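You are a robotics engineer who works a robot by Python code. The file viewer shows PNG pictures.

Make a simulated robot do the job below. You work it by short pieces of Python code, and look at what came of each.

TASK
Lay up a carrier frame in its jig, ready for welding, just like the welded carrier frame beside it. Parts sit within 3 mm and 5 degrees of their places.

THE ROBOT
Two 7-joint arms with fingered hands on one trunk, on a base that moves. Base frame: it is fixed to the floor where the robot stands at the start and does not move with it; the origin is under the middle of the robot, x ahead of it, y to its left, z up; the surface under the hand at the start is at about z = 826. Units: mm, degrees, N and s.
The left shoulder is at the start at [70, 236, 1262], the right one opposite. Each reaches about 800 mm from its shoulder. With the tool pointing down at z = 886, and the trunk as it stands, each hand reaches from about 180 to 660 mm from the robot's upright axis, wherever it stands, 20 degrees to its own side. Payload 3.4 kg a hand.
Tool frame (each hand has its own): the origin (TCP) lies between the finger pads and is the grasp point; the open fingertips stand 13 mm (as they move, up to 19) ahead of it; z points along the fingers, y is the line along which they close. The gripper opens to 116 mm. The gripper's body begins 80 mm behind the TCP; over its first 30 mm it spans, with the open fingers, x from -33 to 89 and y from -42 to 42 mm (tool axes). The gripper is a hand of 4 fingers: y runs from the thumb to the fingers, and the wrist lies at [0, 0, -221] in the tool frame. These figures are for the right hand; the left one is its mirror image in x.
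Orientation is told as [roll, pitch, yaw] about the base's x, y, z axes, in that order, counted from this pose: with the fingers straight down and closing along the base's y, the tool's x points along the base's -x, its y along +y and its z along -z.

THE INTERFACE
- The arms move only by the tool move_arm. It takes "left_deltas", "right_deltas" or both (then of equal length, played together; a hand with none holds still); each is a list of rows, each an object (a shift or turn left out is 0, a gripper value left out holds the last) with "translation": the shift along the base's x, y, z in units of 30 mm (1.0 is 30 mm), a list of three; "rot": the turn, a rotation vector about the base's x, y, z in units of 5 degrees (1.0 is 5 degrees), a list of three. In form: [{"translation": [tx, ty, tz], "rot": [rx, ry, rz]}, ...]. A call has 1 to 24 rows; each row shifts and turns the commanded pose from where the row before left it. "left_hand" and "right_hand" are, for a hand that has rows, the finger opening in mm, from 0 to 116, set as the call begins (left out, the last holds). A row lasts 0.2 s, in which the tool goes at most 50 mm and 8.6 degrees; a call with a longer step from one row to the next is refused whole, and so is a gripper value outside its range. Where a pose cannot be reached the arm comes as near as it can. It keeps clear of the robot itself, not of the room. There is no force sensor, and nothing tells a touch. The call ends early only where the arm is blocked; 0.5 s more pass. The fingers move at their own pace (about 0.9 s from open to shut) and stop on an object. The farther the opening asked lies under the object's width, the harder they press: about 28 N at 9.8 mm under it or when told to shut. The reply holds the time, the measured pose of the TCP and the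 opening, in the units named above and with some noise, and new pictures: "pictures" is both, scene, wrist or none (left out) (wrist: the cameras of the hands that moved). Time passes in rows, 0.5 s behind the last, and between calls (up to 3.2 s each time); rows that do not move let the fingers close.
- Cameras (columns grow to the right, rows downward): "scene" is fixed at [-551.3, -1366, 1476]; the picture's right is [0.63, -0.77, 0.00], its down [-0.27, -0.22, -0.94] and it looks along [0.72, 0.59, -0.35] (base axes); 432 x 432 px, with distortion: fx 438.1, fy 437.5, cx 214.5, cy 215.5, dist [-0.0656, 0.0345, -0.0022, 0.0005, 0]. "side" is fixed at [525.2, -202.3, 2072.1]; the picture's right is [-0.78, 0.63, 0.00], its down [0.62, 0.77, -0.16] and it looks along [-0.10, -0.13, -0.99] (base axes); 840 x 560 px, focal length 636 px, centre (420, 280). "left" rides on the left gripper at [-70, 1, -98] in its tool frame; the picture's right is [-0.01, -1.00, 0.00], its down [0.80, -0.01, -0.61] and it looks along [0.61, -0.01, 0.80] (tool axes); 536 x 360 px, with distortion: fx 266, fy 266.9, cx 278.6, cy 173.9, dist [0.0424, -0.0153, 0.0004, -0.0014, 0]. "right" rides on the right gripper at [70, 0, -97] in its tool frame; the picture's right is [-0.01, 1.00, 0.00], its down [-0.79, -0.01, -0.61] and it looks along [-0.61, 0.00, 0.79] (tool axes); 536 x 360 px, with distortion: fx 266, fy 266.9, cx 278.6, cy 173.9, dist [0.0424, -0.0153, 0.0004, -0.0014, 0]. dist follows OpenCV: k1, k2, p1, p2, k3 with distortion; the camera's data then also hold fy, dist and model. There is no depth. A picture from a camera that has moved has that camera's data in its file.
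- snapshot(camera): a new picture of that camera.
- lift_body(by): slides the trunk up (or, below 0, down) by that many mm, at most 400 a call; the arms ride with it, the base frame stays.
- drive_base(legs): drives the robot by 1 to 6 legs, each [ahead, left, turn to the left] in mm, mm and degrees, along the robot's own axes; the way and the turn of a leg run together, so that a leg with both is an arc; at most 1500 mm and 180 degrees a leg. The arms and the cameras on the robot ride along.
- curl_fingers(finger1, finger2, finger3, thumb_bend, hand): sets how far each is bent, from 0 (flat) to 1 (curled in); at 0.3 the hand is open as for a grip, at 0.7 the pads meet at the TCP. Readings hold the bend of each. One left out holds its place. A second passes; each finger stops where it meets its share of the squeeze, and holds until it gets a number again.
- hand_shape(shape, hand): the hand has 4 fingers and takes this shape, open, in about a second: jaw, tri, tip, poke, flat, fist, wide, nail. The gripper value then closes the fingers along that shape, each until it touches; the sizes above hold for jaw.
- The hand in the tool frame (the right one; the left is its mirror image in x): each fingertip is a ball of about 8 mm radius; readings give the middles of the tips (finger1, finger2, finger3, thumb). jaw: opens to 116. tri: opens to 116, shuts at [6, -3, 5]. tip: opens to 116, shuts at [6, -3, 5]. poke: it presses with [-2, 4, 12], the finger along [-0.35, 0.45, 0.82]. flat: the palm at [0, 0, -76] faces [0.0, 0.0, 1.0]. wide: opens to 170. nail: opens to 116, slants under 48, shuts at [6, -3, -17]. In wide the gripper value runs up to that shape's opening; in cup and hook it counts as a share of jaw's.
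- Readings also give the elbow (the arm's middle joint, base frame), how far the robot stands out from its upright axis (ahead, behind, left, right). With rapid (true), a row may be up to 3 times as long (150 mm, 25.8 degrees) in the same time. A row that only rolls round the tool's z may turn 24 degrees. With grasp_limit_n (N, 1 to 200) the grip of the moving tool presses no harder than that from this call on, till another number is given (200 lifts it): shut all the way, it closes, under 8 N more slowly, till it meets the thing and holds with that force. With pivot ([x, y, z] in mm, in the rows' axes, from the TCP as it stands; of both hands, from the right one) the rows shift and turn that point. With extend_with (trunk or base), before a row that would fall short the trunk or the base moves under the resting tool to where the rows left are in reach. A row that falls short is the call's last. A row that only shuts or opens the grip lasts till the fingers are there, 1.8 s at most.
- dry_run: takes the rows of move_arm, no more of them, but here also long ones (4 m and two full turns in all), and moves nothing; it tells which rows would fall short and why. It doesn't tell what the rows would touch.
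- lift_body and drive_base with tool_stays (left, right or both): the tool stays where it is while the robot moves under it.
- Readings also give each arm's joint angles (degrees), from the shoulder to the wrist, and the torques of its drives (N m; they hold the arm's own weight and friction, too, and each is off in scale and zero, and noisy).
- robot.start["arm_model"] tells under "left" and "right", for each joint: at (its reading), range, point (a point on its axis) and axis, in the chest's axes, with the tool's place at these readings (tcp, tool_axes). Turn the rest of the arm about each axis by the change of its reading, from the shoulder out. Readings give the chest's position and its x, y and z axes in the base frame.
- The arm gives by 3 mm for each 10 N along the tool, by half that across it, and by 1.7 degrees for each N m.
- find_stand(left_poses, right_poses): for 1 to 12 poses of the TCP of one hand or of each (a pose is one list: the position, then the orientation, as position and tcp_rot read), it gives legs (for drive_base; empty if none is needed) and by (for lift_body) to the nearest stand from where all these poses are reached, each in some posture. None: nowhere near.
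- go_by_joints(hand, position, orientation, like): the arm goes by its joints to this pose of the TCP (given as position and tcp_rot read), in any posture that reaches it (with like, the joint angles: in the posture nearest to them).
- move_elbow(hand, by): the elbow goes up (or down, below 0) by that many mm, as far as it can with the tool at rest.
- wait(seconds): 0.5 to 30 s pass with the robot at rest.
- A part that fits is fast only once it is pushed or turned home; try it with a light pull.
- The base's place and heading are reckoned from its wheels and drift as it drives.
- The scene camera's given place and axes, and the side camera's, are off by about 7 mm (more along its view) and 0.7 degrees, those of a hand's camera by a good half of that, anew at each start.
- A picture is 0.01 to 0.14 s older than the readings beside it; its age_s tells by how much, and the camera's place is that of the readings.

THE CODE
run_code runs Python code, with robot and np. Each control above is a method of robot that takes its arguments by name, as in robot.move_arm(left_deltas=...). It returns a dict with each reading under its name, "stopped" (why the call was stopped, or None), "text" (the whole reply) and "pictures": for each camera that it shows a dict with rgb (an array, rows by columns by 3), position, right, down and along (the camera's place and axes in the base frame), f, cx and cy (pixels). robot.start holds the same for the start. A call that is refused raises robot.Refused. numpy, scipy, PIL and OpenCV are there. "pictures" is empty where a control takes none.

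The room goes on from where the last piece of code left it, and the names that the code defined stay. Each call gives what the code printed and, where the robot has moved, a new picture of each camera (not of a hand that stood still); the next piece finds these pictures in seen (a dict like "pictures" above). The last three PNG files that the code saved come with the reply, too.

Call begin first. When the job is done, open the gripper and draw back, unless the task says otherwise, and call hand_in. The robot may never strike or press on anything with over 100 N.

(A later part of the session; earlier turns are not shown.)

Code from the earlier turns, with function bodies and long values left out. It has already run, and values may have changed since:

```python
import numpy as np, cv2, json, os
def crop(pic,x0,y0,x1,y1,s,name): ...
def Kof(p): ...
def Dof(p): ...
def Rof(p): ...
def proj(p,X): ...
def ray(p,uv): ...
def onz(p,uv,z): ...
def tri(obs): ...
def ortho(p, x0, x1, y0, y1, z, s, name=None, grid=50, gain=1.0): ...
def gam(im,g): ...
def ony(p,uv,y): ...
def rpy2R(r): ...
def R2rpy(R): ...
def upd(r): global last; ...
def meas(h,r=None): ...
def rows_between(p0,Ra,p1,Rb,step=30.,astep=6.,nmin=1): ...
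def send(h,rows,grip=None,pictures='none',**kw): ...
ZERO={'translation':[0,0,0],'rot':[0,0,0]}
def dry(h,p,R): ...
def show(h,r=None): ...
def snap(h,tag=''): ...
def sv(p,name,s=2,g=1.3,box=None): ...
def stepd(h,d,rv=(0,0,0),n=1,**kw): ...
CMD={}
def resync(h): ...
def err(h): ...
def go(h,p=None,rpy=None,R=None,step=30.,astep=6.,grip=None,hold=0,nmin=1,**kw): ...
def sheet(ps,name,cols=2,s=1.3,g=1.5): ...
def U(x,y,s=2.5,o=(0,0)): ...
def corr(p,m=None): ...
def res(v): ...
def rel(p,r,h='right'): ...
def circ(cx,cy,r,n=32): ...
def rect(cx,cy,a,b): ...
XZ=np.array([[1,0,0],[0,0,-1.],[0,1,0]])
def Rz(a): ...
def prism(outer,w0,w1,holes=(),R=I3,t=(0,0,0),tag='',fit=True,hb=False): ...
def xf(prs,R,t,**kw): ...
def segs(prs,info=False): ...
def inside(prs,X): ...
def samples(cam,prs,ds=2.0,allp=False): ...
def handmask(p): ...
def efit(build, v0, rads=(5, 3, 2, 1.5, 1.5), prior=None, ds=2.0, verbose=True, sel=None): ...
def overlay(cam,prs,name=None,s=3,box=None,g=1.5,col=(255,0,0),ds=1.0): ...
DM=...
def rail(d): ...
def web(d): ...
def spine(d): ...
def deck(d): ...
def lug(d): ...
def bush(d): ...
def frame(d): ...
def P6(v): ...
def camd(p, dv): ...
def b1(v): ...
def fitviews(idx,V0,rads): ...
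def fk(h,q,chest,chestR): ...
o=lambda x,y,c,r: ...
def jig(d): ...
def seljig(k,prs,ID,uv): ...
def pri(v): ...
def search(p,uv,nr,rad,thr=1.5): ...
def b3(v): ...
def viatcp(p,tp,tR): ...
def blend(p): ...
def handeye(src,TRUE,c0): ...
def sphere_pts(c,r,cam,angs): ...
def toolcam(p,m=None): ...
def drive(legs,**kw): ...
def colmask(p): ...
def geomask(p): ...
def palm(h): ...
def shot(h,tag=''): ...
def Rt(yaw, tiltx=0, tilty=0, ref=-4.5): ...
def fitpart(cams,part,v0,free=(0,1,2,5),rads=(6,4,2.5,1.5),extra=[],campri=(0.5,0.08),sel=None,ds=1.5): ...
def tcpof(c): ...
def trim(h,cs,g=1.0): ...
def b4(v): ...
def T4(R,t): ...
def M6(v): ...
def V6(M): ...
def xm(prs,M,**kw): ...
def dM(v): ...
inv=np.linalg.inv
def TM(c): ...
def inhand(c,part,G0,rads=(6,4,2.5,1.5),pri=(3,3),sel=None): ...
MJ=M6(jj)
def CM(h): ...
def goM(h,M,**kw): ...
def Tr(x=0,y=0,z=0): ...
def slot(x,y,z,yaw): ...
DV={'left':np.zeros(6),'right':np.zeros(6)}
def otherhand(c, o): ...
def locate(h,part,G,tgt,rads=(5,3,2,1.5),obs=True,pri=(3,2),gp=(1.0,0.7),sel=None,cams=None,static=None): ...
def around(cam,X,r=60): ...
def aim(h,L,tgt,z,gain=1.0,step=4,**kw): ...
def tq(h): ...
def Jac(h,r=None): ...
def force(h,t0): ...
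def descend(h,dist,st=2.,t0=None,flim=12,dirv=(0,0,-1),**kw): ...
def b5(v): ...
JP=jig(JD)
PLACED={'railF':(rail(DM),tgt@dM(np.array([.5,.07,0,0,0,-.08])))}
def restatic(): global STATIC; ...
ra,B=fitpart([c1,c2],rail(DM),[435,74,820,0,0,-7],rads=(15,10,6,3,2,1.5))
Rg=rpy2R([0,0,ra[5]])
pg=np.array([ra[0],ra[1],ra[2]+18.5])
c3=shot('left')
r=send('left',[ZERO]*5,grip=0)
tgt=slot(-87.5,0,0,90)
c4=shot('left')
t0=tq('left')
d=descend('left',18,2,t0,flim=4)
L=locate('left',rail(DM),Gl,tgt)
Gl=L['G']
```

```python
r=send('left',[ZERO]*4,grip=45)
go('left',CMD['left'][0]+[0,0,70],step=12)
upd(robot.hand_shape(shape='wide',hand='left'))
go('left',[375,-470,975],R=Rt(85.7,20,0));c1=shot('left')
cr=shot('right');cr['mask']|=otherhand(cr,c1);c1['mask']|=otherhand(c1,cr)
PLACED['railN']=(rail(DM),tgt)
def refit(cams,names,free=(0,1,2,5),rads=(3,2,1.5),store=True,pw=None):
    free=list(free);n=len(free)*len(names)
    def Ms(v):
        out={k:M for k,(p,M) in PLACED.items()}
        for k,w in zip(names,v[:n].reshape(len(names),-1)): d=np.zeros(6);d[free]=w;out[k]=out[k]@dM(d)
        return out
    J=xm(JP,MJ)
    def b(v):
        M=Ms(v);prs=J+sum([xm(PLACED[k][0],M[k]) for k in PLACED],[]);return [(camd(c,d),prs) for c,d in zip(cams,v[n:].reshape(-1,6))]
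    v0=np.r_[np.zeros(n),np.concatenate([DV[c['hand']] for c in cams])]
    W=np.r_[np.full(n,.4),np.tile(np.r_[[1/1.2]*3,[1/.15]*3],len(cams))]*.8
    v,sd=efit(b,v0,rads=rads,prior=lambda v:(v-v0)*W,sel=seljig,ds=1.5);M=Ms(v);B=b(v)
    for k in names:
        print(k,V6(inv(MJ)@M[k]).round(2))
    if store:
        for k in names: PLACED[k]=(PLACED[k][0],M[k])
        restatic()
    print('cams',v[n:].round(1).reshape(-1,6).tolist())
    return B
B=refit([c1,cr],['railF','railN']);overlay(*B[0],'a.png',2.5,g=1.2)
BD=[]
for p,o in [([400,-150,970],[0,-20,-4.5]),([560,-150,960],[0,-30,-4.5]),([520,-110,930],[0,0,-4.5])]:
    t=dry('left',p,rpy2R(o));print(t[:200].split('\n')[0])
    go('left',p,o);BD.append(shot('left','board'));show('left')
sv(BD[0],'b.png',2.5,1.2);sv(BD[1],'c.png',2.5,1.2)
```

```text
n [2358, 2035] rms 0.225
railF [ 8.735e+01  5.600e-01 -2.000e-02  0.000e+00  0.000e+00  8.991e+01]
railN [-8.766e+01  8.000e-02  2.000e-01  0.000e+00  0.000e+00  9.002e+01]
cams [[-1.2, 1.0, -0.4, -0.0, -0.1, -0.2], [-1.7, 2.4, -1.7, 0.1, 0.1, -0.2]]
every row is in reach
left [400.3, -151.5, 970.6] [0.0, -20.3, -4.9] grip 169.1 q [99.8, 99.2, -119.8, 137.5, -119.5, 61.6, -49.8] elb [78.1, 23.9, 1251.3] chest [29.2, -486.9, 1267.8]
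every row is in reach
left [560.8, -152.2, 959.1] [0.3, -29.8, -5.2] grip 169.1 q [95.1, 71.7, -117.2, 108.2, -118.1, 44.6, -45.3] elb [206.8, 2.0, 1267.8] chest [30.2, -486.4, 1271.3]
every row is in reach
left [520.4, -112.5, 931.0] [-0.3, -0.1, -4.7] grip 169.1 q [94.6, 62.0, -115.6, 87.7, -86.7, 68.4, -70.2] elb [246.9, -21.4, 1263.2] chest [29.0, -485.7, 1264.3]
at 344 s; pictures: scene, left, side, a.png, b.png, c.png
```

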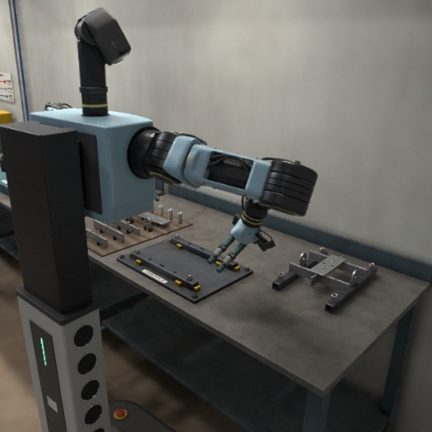

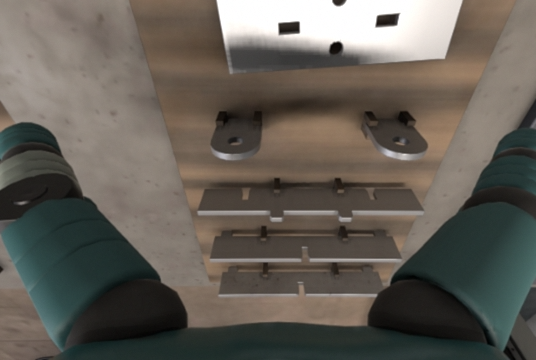

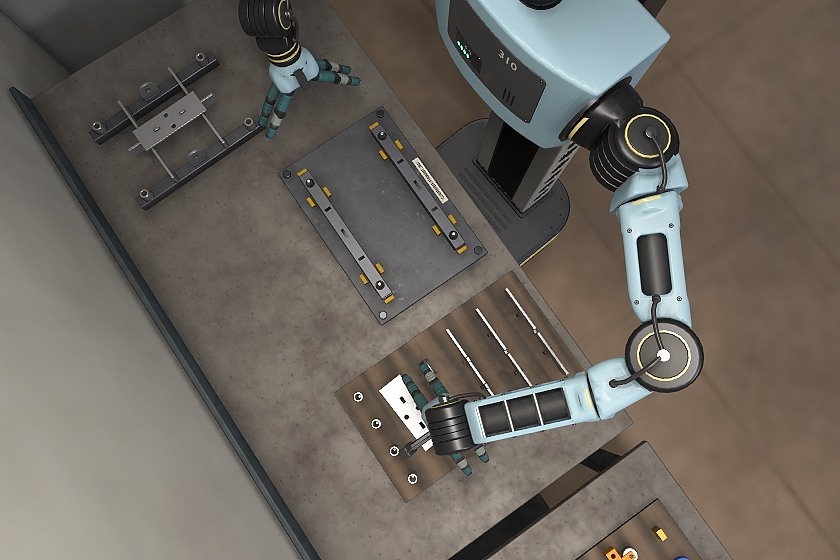

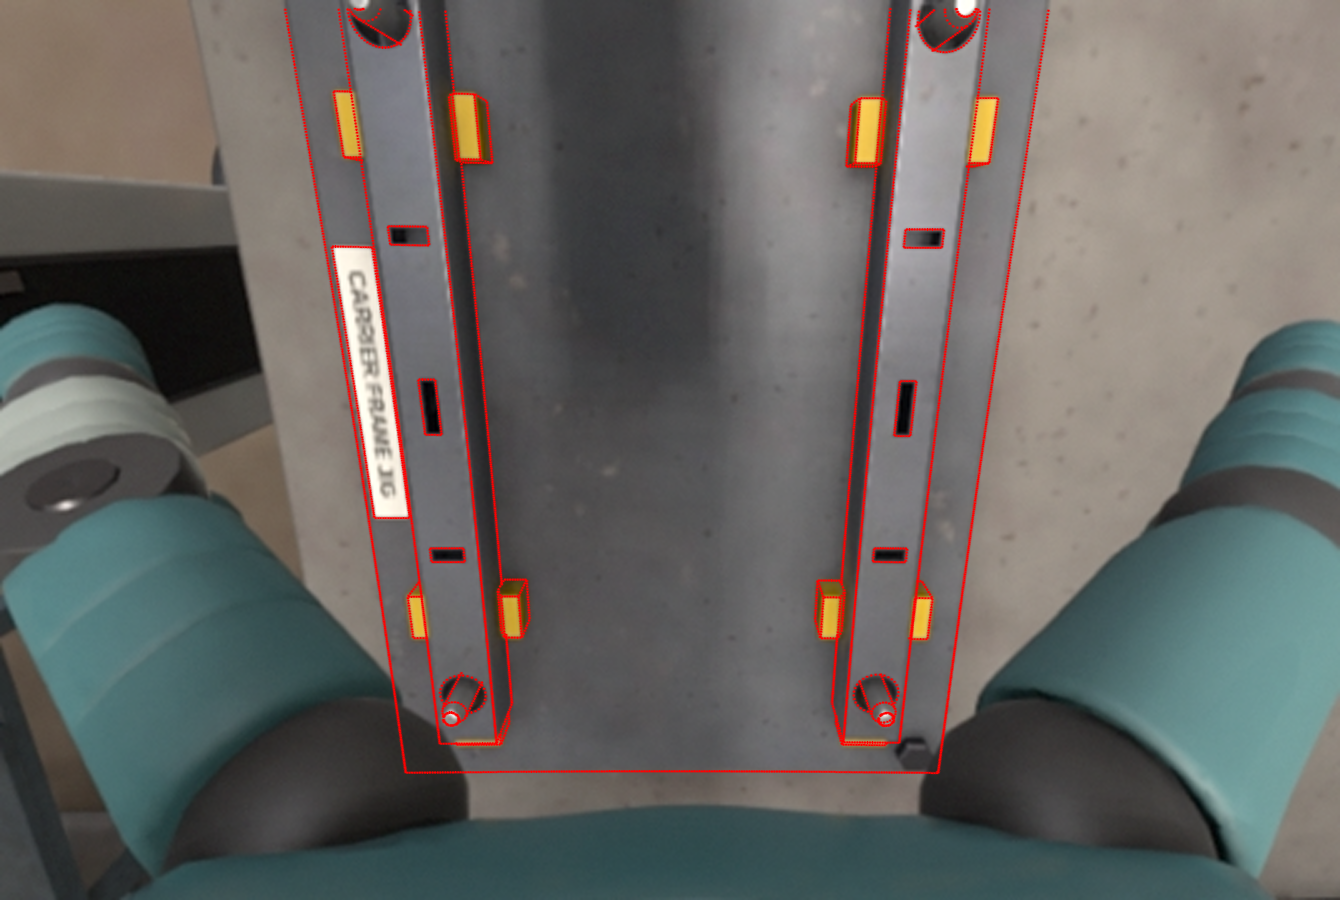

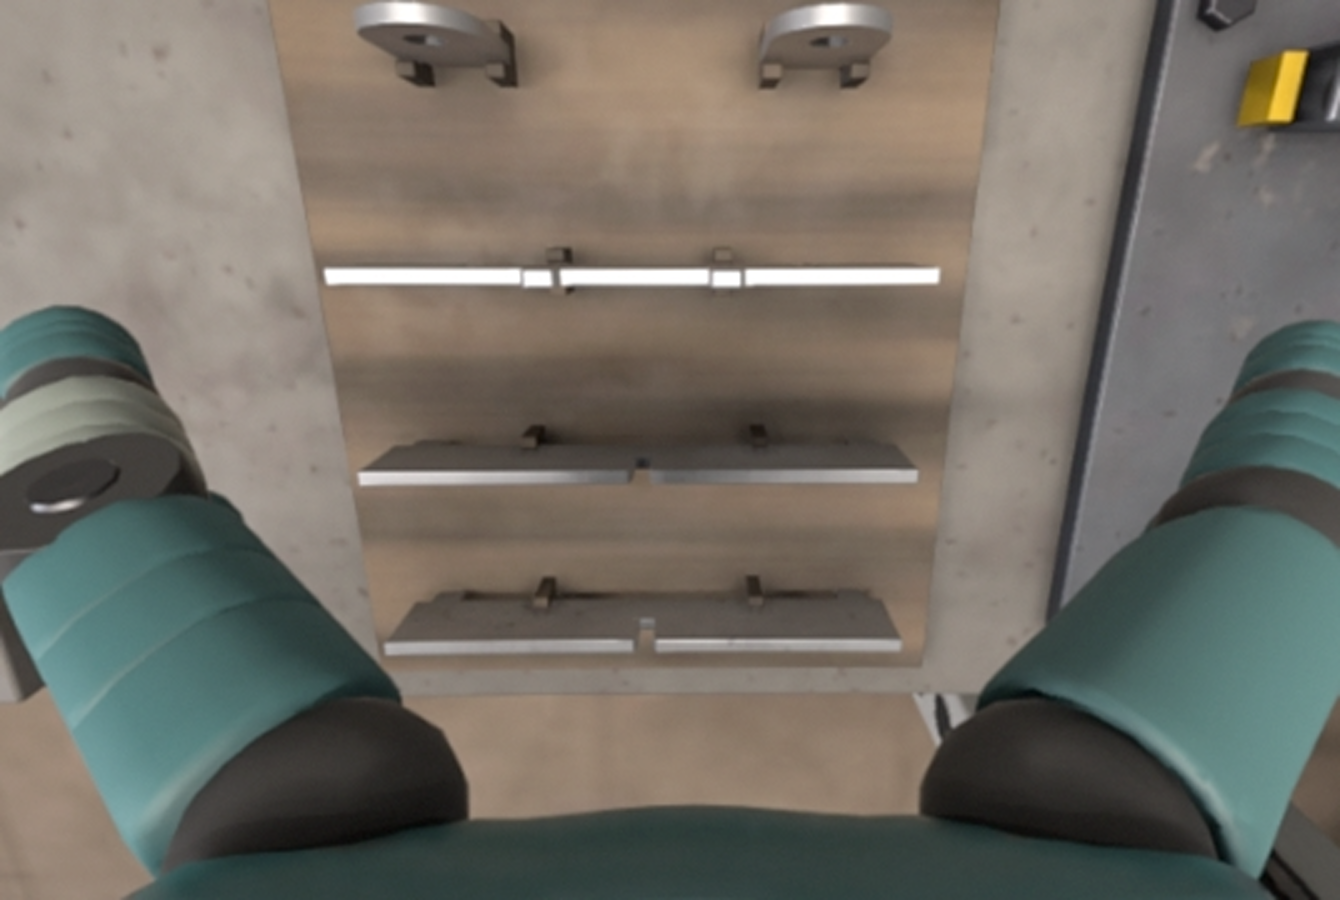

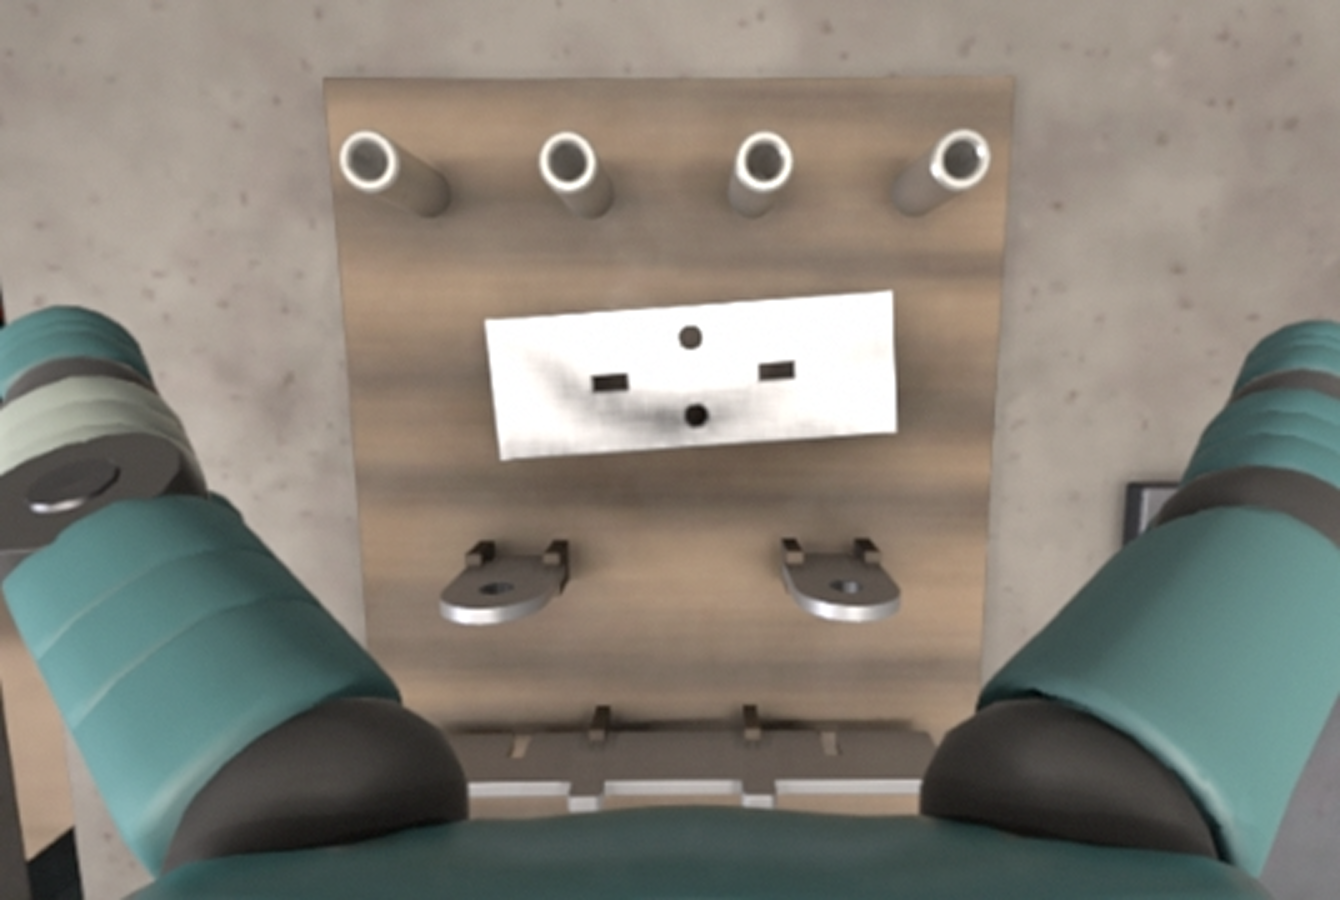

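```python
A,Bq,C=BD
def mid(c,a,b,z): 
    X=onz(c,[U(*a),U(*b)],z);d=X[0]-X[1];return X.mean(0).round(1),round(np.linalg.norm(d),1),round(np.degrees(np.arctan2(d[1],d[0])),1)
for z in(858,862,866): print(z,mid(A,(385,648),(901,646),z),mid(A,(359,478),(917,476),z),mid(A,(325,276),(940,275),z))
print('lug',tri([(A,U(422,40)),(Bq,U(497,589))]),tri([(A,U(828,41)),(Bq,U(843,587))]))
for z in(845,850): print('deck',mid(Bq,(493,389),(894,362),z))
for z in(865,870): print('bush',onz(Bq,[U(368,161),U(567,161),U(764,161),U(961,159)],z).round(1))
sv(C,'a.png',5,1.4,(170,90,450,310))
```

```text
858 (array([ 275.6, -122.4,  858. ]), np.float64(206.4), np.float64(85.5)) (array([ 347.8, -127.8,  858. ]), np.float64(205.7), np.float64(85.7)) (array([ 419.7, -133.4,  858. ]), np.float64(206.4), np.float64(85.8))
862 (array([ 278.3, -122.9,  862. ]), np.float64(202.8), np.float64(85.5)) (array([ 349.3, -128.2,  862. ]), np.float64(202.2), np.float64(85.7)) (array([ 420. , -133.8,  862. ]), np.float64(202.8), np.float64(85.8))
866 (array([ 281.1, -123.5,  866. ]), np.float64(199.2), np.float64(85.5)) (array([ 350.8, -128.7,  866. ]), np.float64(198.6), np.float64(85.7)) (array([ 420.2, -134.2,  866. ]), np.float64(199.3), np.float64(85.8))
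lug (array([493.68804278, -76.76120945, 856.01517476]), [array([0.8, 0. ]), array([-0.7,  0.1])]) (array([ 484.58633631, -199.61280643,  856.24200419]), [array([-0.5,  0.1]), array([ 0.4, -0. ])])
deck (array([ 562.4, -152.3,  845. ]), np.float64(142.7), np.float64(89.3))
deck (array([ 562.6, -152.4,  850. ]), np.float64(139.7), np.float64(89.3))
bush [[ 636.6  -58.   865. ]
 [ 632.3 -118.8  865. ]
 [ 627.6 -179.8  865. ]
 [ 623.1 -240.6  865. ]]
bush [[ 635.2  -60.2  870. ]
 [ 631.  -119.6  870. ]
 [ 626.4 -179.2  870. ]
 [ 621.9 -238.6  870. ]]
at 344 s; pictures: a.png
```

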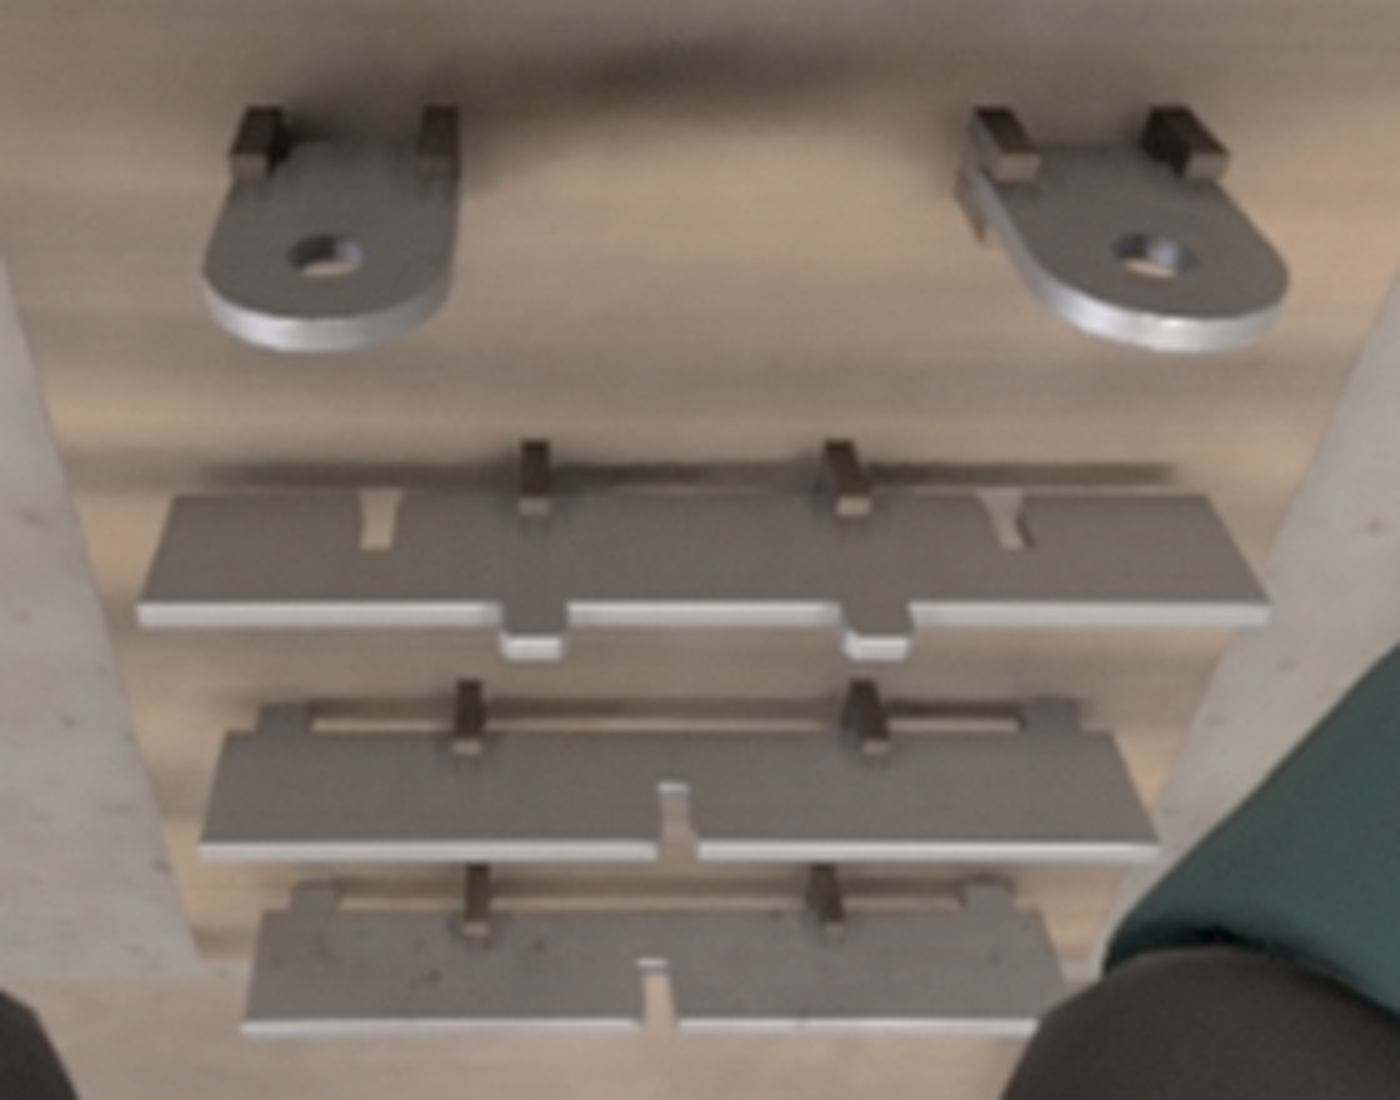

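```python
DM.update(TC=1.3,NC=1.5,NCH=4,NW=6,PW=12,DA=13,DB=6,TH=10,LTH=10,BL=44)
def tabpts(c,t,h,ch): return [(c-t,0),(c-t,h-np.sign(h)*ch*1.5),(c-t+ch,h),(c+t-ch,h),(c+t,h-np.sign(h)*ch*1.5),(c+t,0)]
def web(d):
    L=d['WL']/2;g=d['GA']/2;t=d['TW']/2;h=d['TH'];n=d['NW']/2;H=d['WH'];c=d['NC'];k=d['NCH']
    return [prism([(-L,0)]+tabpts(-g,t,-h,d['TC'])+tabpts(g,t,-h,d['TC'])+[(L,0),(L,H),(n+c,H),(n,H-k),(n,H-d['ND']),(-n,H-d['ND']),(-n,H-k),(-n-c,H),(-L,H)],-d['WT']/2,d['WT']/2,R=XZ,tag='web')]
def spine(d):
    L=d['SL']/2;g=d['WS']/2;n=d['NW']/2;H=d['SH'];k=d.get('SND',15);s=d['PS']/2;t=d['PW']/2;h=d['PH'];c=d['NC'];kk=d['NCH']
    nt=lambda g:[(g-n-c,-H),(g-n,-H+kk),(g-n,-k),(g+n,-k),(g+n,-H+kk),(g+n+c,-H)]
    return [prism([(-L,-H)]+nt(-g)+nt(g)+[(L,-H),(L,0)]+tabpts(s,t,h,d['TC'])[::-1]+tabpts(-s,t,h,d['TC'])[::-1]+[(-L,0)],-d['WT']/2,d['WT']/2,R=XZ,tag='spine')]
def lug(d):
    r=d['LW']/2;c=d['LH']-r;a=np.linspace(0,np.pi,17);t=d['LTW']/2;h=d['LTH']
    return [prism([(-r,0)]+tabpts(0,t,-h,d['TC'])+[(r,0)]+list(zip(r*np.cos(a),c+r*np.sin(a))),-d['LT']/2,d['LT']/2,[circ(0,d.get('LHZ',c),d['LHR'],24)],R=XZ,tag='lug',hb=True)]
BP={'web1':(web,[280.4,-123.4,835,0,0,85.6]),'web2':(web,[350.4,-128.6,835,0,0,85.7]),'spine':(spine,[420.2,-134.1,865,0,0,85.7]),'lug1':(lug,[493.7,-76.8,834,0,0,85.7]),'lug2':(lug,[484.6,-199.6,834,0,0,85.7]),'deck':(deck,[562.4,-152.3,838,0,0,89.3]),
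 'b1':(bush,[635.4,-60,869,0,0,0]),'b2':(bush,[631,-119.6,869,0,0,0]),'b3':(bush,[626.4,-179.2,869,0,0,0]),'b4':(bush,[622,-239,869,0,0,0])}
BP={k:(f,np.array(v,float)) for k,(f,v) in BP.items()}
def fitboard(cams,names,rads=(6,4,2.5,1.5),dk=(),fixcam=False,frees=None):
    fr={k:((frees or {}).get(k) or ([0,1,2] if k[0]=='b' else [0,1,2,5])) for k in names};n=sum(map(len,fr.values()));m=len(dk)
    def un(v):
        out={k:w.copy() for k,(f,w) in BP.items()};i=0
        for k in names: out[k][fr[k]]=v[i:i+len(fr[k])];i+=len(fr[k])
        return out
    def b(v):
        o=un(v);d=dict(DM,**dict(zip(dk,v[n:n+m])));prs=sum([xf(BP[k][0](d),*P6(o[k]),fit=k in names) for k in BP],[])
        return [(camd(c,w),prs) for c,w in zip(cams,v[n+m:].reshape(-1,6))]
    v0=np.r_[np.concatenate([BP[k][1][fr[k]] for k in names]),[DM[k] for k in dk],np.zeros(6*len(cams))]
    W=np.r_[np.full(n,.03),np.full(m,.5),np.tile(np.r_[[1/.5]*3,[1/.08]*3],len(cams))]*.8
    v,sd=efit(b,v0,rads=rads,prior=lambda v:(v-v0)*W,ds=1.5);o=un(v);B=b(v)
    for k in names: BP[k]=(BP[k][0],o[k]);print(k,o[k].round(1))
    print(dict(zip(dk,v[n:n+m].round(2))),v[n+m:].round(1).reshape(-1,6).tolist());DM.update(zip(dk,v[n:n+m]))
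    return B
B=fitboard(BD,list(BP),rads=(7,5,3,2))
DM['SND']=15
B=fitboard(BD,list(BP),rads=(2,1.5),dk=['TH','ND','SND','PH','PW','BL','DA','DB','NW'])
overlay(*B[2],'a.png',5,(170,90,450,310),g=1.4);overlay(*B[1],'b.png',4,(120,30,420,330),g=1.2);None
```

```text
n [1654, 1328, 1921] rms 0.287
web1 [ 276.3 -123.   828.5    0.     0.    85.6]
web2 [ 349.9 -128.9  833.9    0.     0.    85.8]
spine [ 419.8 -134.2  864.1    0.     0.    85.7]
lug1 [494.1 -79.6 833.6   0.    0.   85.7]
lug2 [ 485.1 -199.5  833.5    0.     0.    85.6]
deck [ 562.6 -152.8  838.5    0.     0.    89.6]
b1 [637.6 -58.4 864.    0.    0.    0. ]
b2 [ 633.  -119.3  863.     0.     0.     0. ]
b3 [ 628.6 -180.5  862.2    0.     0.     0. ]
b4 [ 623.5 -241.4  864.4    0.     0.     0. ]
{} [[-0.3, -0.2, -0.4, -0.0, 0.0, 0.0], [0.3, -0.4, 0.5, -0.0, -0.0, 0.0], [-0.0, 0.6, -0.2, 0.0, -0.1, -0.0]]
n [1617, 1300, 1885] rms 0.220
web1 [ 275.9 -122.9  828.1    0.     0.    85.7]
web2 [ 349.8 -128.9  833.9    0.     0.    85.8]
spine [ 419.8 -134.2  864.1    0.     0.    85.7]
lug1 [494.1 -79.5 833.6   0.    0.   85.7]
lug2 [ 485.1 -199.5  833.6    0.     0.    85.6]
deck [ 562.5 -152.7  838.5    0.     0.    89.6]
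b1 [637.5 -58.5 863.9   0.    0.    0. ]
b2 [ 632.9 -119.4  863.     0.     0.     0. ]
b3 [ 628.4 -180.6  862.1    0.     0.     0. ]
b4 [ 623.3 -241.3  864.6    0.     0.     0. ]
{'TH': np.float64(8.85), 'ND': np.float64(15.49), 'SND': np.float64(14.48), 'PH': np.float64(7.98), 'PW': np.float64(11.52), 'BL': np.float64(43.89), 'DA': np.float64(13.09), 'DB': np.float64(6.38), 'NW': np.float64(6.23)} [[-0.2, -0.2, -0.3, -0.0, 0.1, 0.0], [0.3, -0.3, 0.4, -0.1, -0.0, 0.0], [-0.1, 0.6, -0.2, 0.0, -0.1, -0.0]]
at 344 s; pictures: a.png, b.png
```

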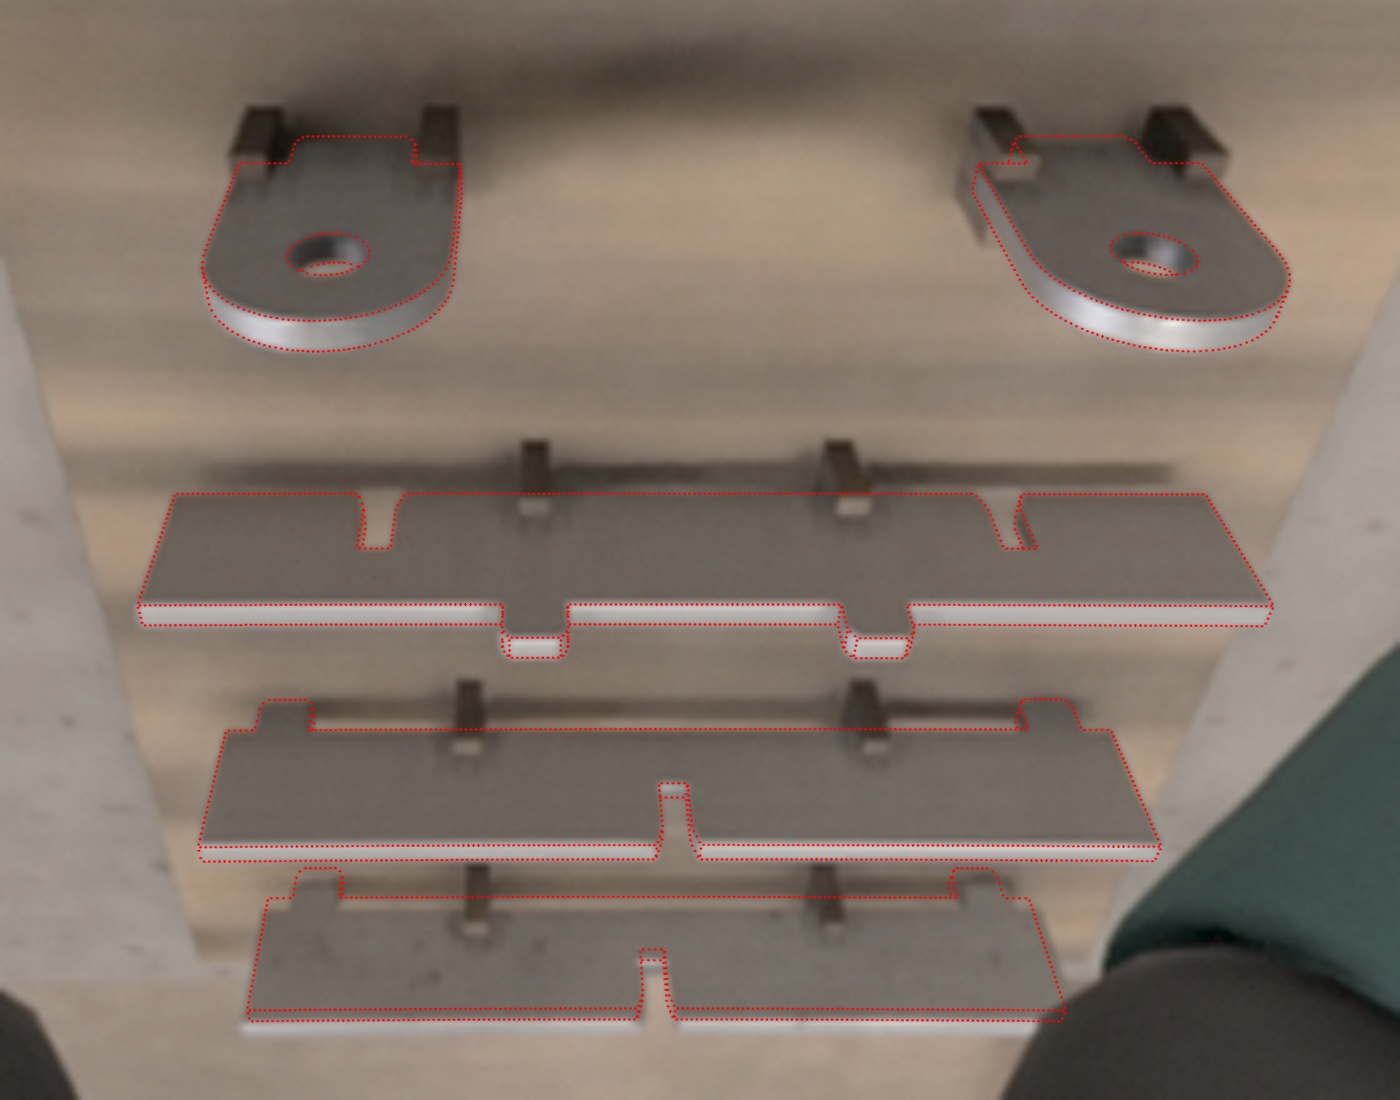

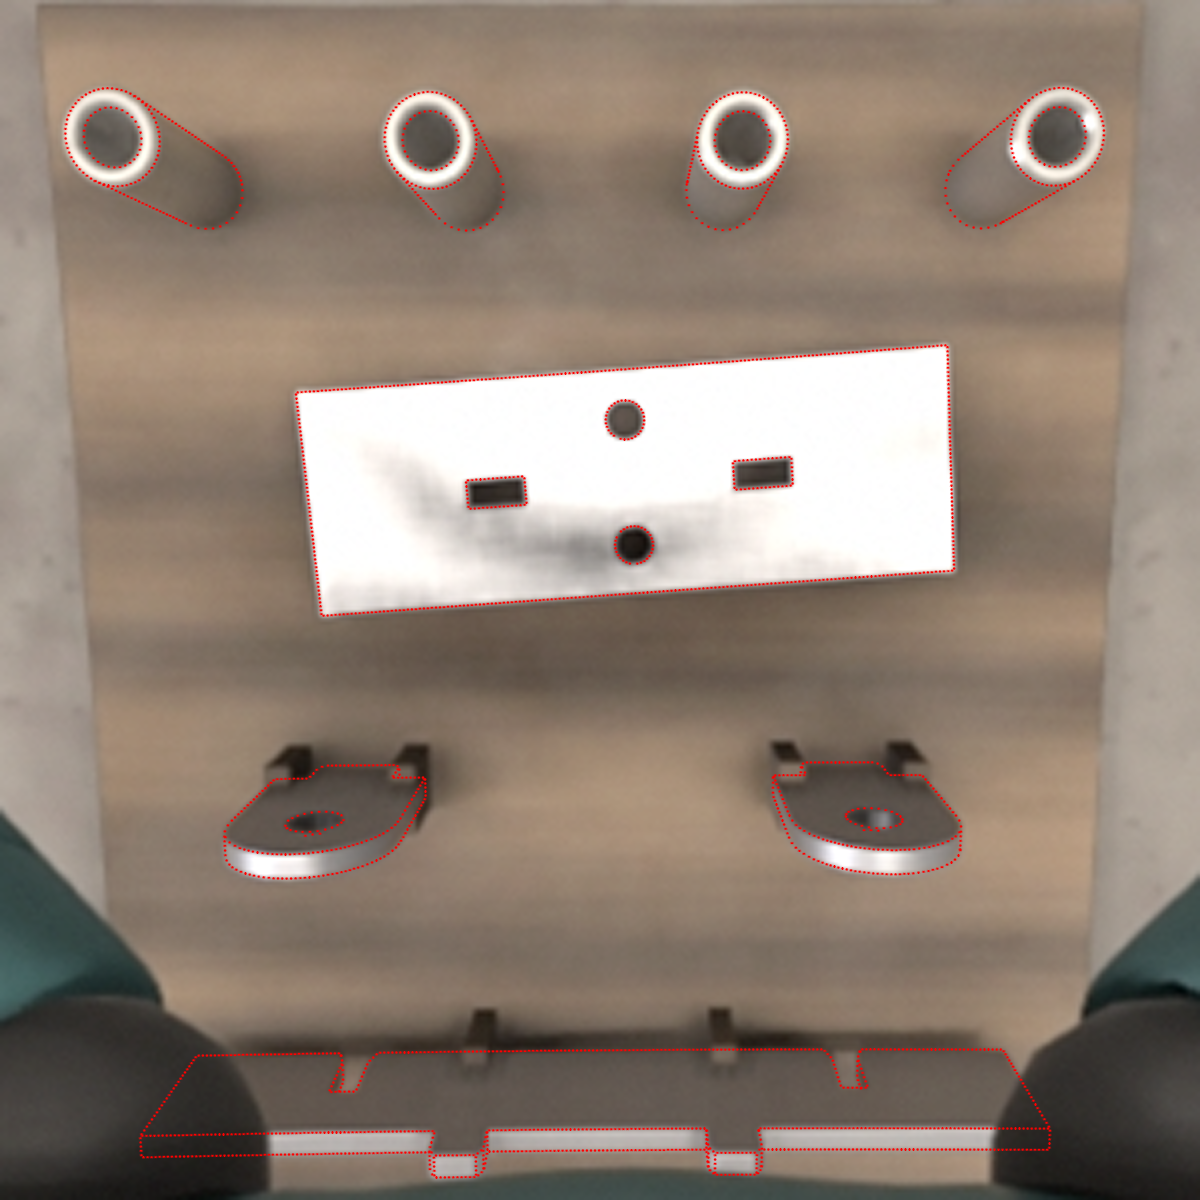

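```python
DM.update(TH=9,ND=15.4,SND=14.6,PW=12,DA=13,DB=6.1,NW=6.1,LHR=5.3,BL=44,LTH=9,WH=30.1)
BP['web1'][1][:3]=[280,-123.4,833.9]
B=fitboard(BD,['web1'],rads=(2.5,1.5))
for k,y in zip(('b1','b2','b3','b4'),range(4)): BP[k][1][:3]=np.r_[onz(Bq,[U(368,161),U(567,161),U(764,161),U(961,159)],868.5)[y]]
upd(robot.hand_shape(shape='jaw',hand='left'))
def boardM(k): return M6(BP[k][1])
GW=T4(np.diag([-1.,1,-1]),[0,0,18+4.5])   # web in the tool frame
go('left',[380,-120,950],R=Rt(85.7),grip=40)
goM('left',Tr(z=45)@boardM('web2')@inv(GW),grip=26,step=15);c1=shot('left')
B=fitboard([c1]+BD,['web2','web1','spine'],rads=(4,2.5,1.5));trim('left',[B[0][0]])
goM('left',boardM('web2')@inv(GW),step=8);c2=shot('left');print(err('left'));show('left')
G=inhand(c2,web(DM),inv(TM(c2))@boardM('web2'),pri=(1.5,.5))
overlay(*B[0],'a.png',2.5,g=1.2);overlay(toolcam(c2['raw']),xm(web(DM),G),'b.png',2.5,g=1.2);None
```

```text
n [408, 0, 318] rms 0.243
web1 [ 279.9 -123.8  833.8    0.     0.    85.7]
{} [[-0.2, -0.2, -0.1, -0.0, -0.0, 0.0], [0.0, 0.0, 0.0, 0.0, 0.0, 0.0], [0.2, 0.2, 0.1, -0.0, -0.0, -0.0]]
n [986, 1394, 286, 1218] rms 0.223
web2 [ 350.1 -129.2  834.     0.     0.    85.8]
web1 [ 279.3 -123.9  832.8    0.     0.    85.7]
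spine [ 420.1 -134.4  864.4    0.     0.    85.7]
{} [[-0.2, 0.2, 0.1, 0.0, -0.0, -0.0], [-0.1, -0.4, -0.2, -0.1, -0.0, 0.0], [0.2, -0.4, 0.2, -0.0, -0.0, 0.0], [0.1, 0.5, -0.1, 0.0, -0.1, -0.0]]
trim left [-1.27 -0.12  0.41] [-0.18  0.08 -0.2 ]
(array([ 1.02055501, -0.14526883,  0.45132335]), array([ 0.18441154, -0.21445813, -0.18451536]))
left [351.1, -129.3, 857.0] [-0.2, -0.2, 85.6] grip 26.4 q [83.0, 85.2, -120.1, 121.1, -112.2, 59.2, 37.7] elb [144.9, 21.5, 1244.9] chest [29.5, -485.9, 1263.1]
n [736] rms 0.215
in hand [   3.18    1.18   25.33 -179.91   -0.57  179.86] d [-2.74  0.73 -2.5  -0.03  0.39 -0.07] sd [0.37 0.19 0.43 0.36 0.34 0.02]
at 353 s; pictures: scene, left, side, a.png, b.png
```

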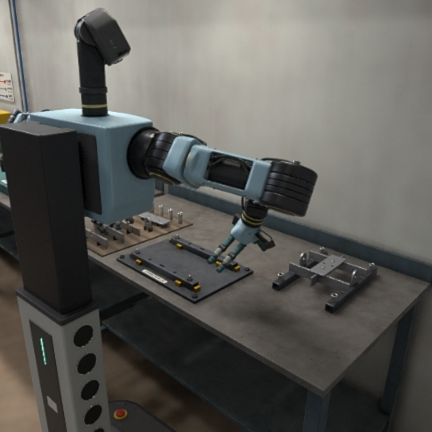

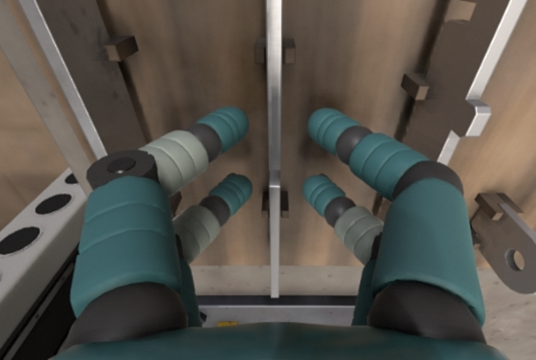

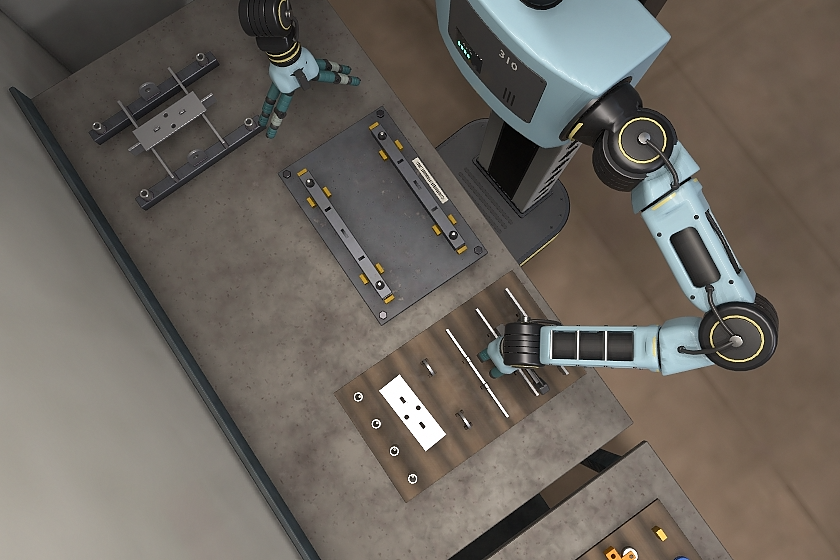

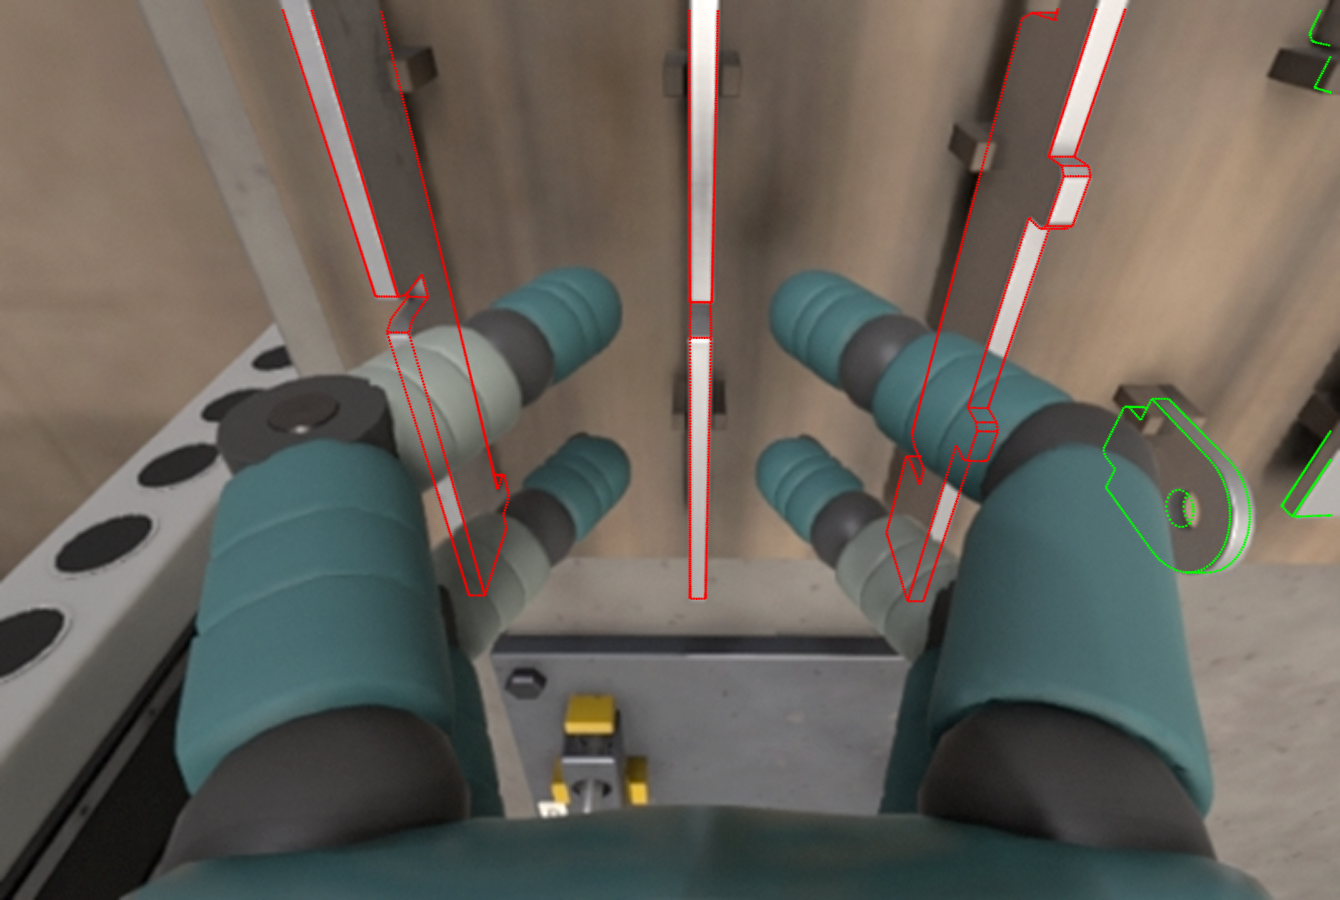

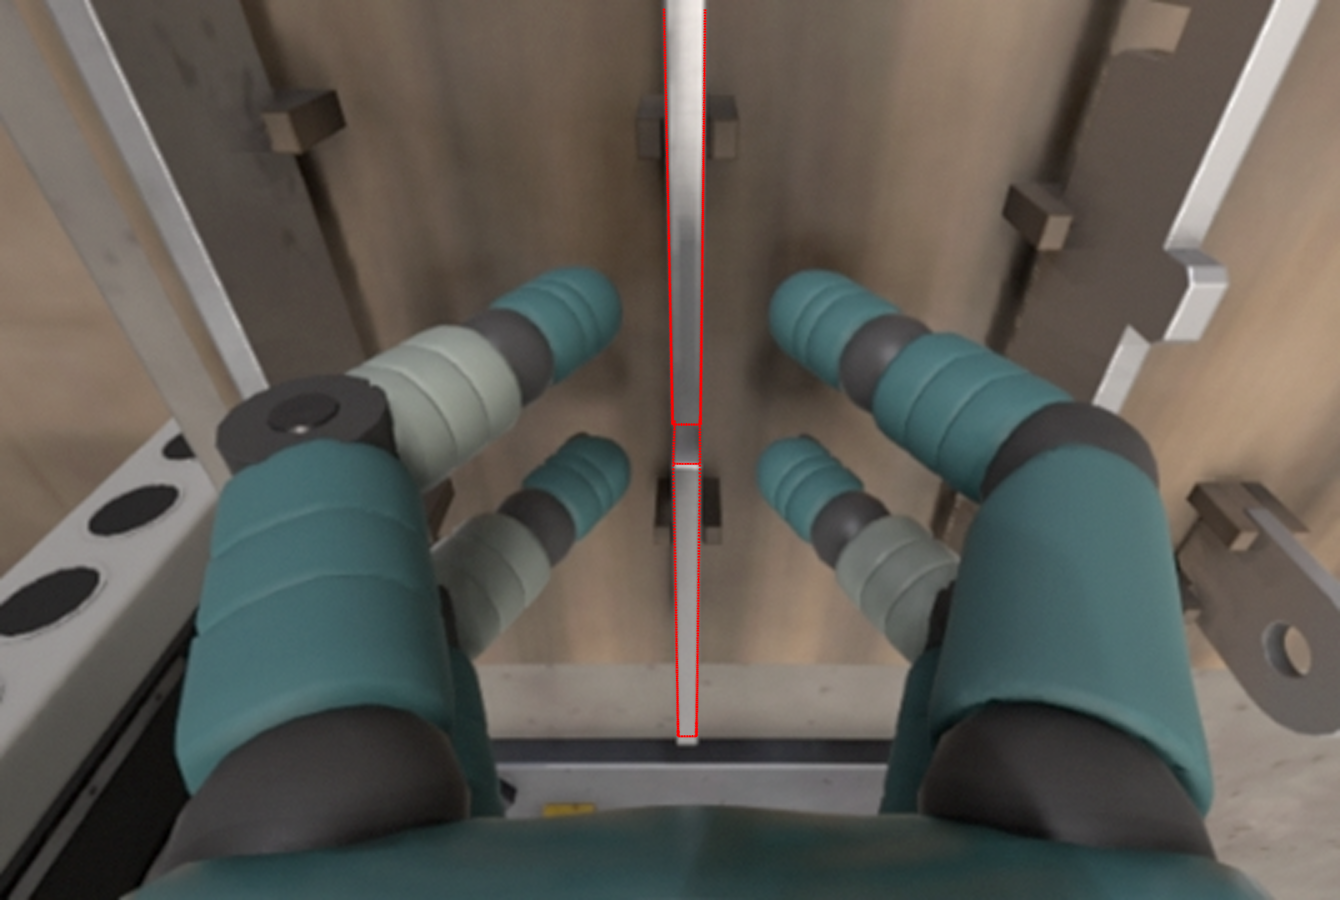

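```python
def ih(c,part,G0,pw=(.3,3,.3,1,.15,1),rads=(5,3,2,1.5),sel=None):
    tc=toolcam(c['raw']);pw=np.array(pw,float)
    v,sd=efit(lambda v:[(tc,xm(part,G0@dM(v)))],np.zeros(6),rads=rads,ds=1,prior=lambda v:v/pw*.8,sel=sel,verbose=False)
    print('in hand',V6(G0@dM(v)).round(2),'d',v.round(2));return G0@dM(v)
go('left',CMD['left'][0]+1.2*CMD['left'][1][:,1]);c2=shot('left')
G=ih(c2,web(DM),inv(TM(c2))@boardM('web2'));t0=tq('left')
r=send('left',[ZERO]*5,grip=0);print(r['left_grip_width'],r['left_fingertips'],force('left',t0).round(1))
descend('left',20,4,t0,dirv=(0,0,1),flim=8)
c3=shot('left');G=ih(c3,web(DM),G)
overlay(toolcam(c3['raw']),xm(web(DM),G),'b.png',2.5,g=1.2);None
```

```text
in hand [-4.6000e-01  5.0000e-02  2.1340e+01 -1.7959e+02 -2.0000e-01  1.7981e+02] d [-0.44  0.12 -0.18  0.23  0.02 -0.  ]
2.0 [[-19.6, 6.3, 4.2], [18.6, 7.2, 4.4], [19.1, -6.8, 4.2], [-19.2, -7.3, 3.4]] [-1.1 -0.4 -4.3]
  4.0 F [-0.6 -0.3 -5.2] e [ 1.4 -0.1 -0.5]
  8.0 F [ 0.7  0.1 -3.9] e [ 1.1 -0.4 -0.5]
  12.0 F [ 1.   0.2 -4.8] e [ 1.2 -0.   0.3]
  16.0 F [ 0.6  0.1 -3.9] e [ 1.  -0.2  1.5]
  20.0 F [ 0.9 -0.  -4.4] e [-0.4  0.8  0.4]
in hand [  -0.48   -0.28   21.72 -179.69   -0.24 -179.62] d [ 0.02 -0.34 -0.39 -0.09  0.04 -0.57]
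at 361 s; pictures: scene, left, side, b.png
```

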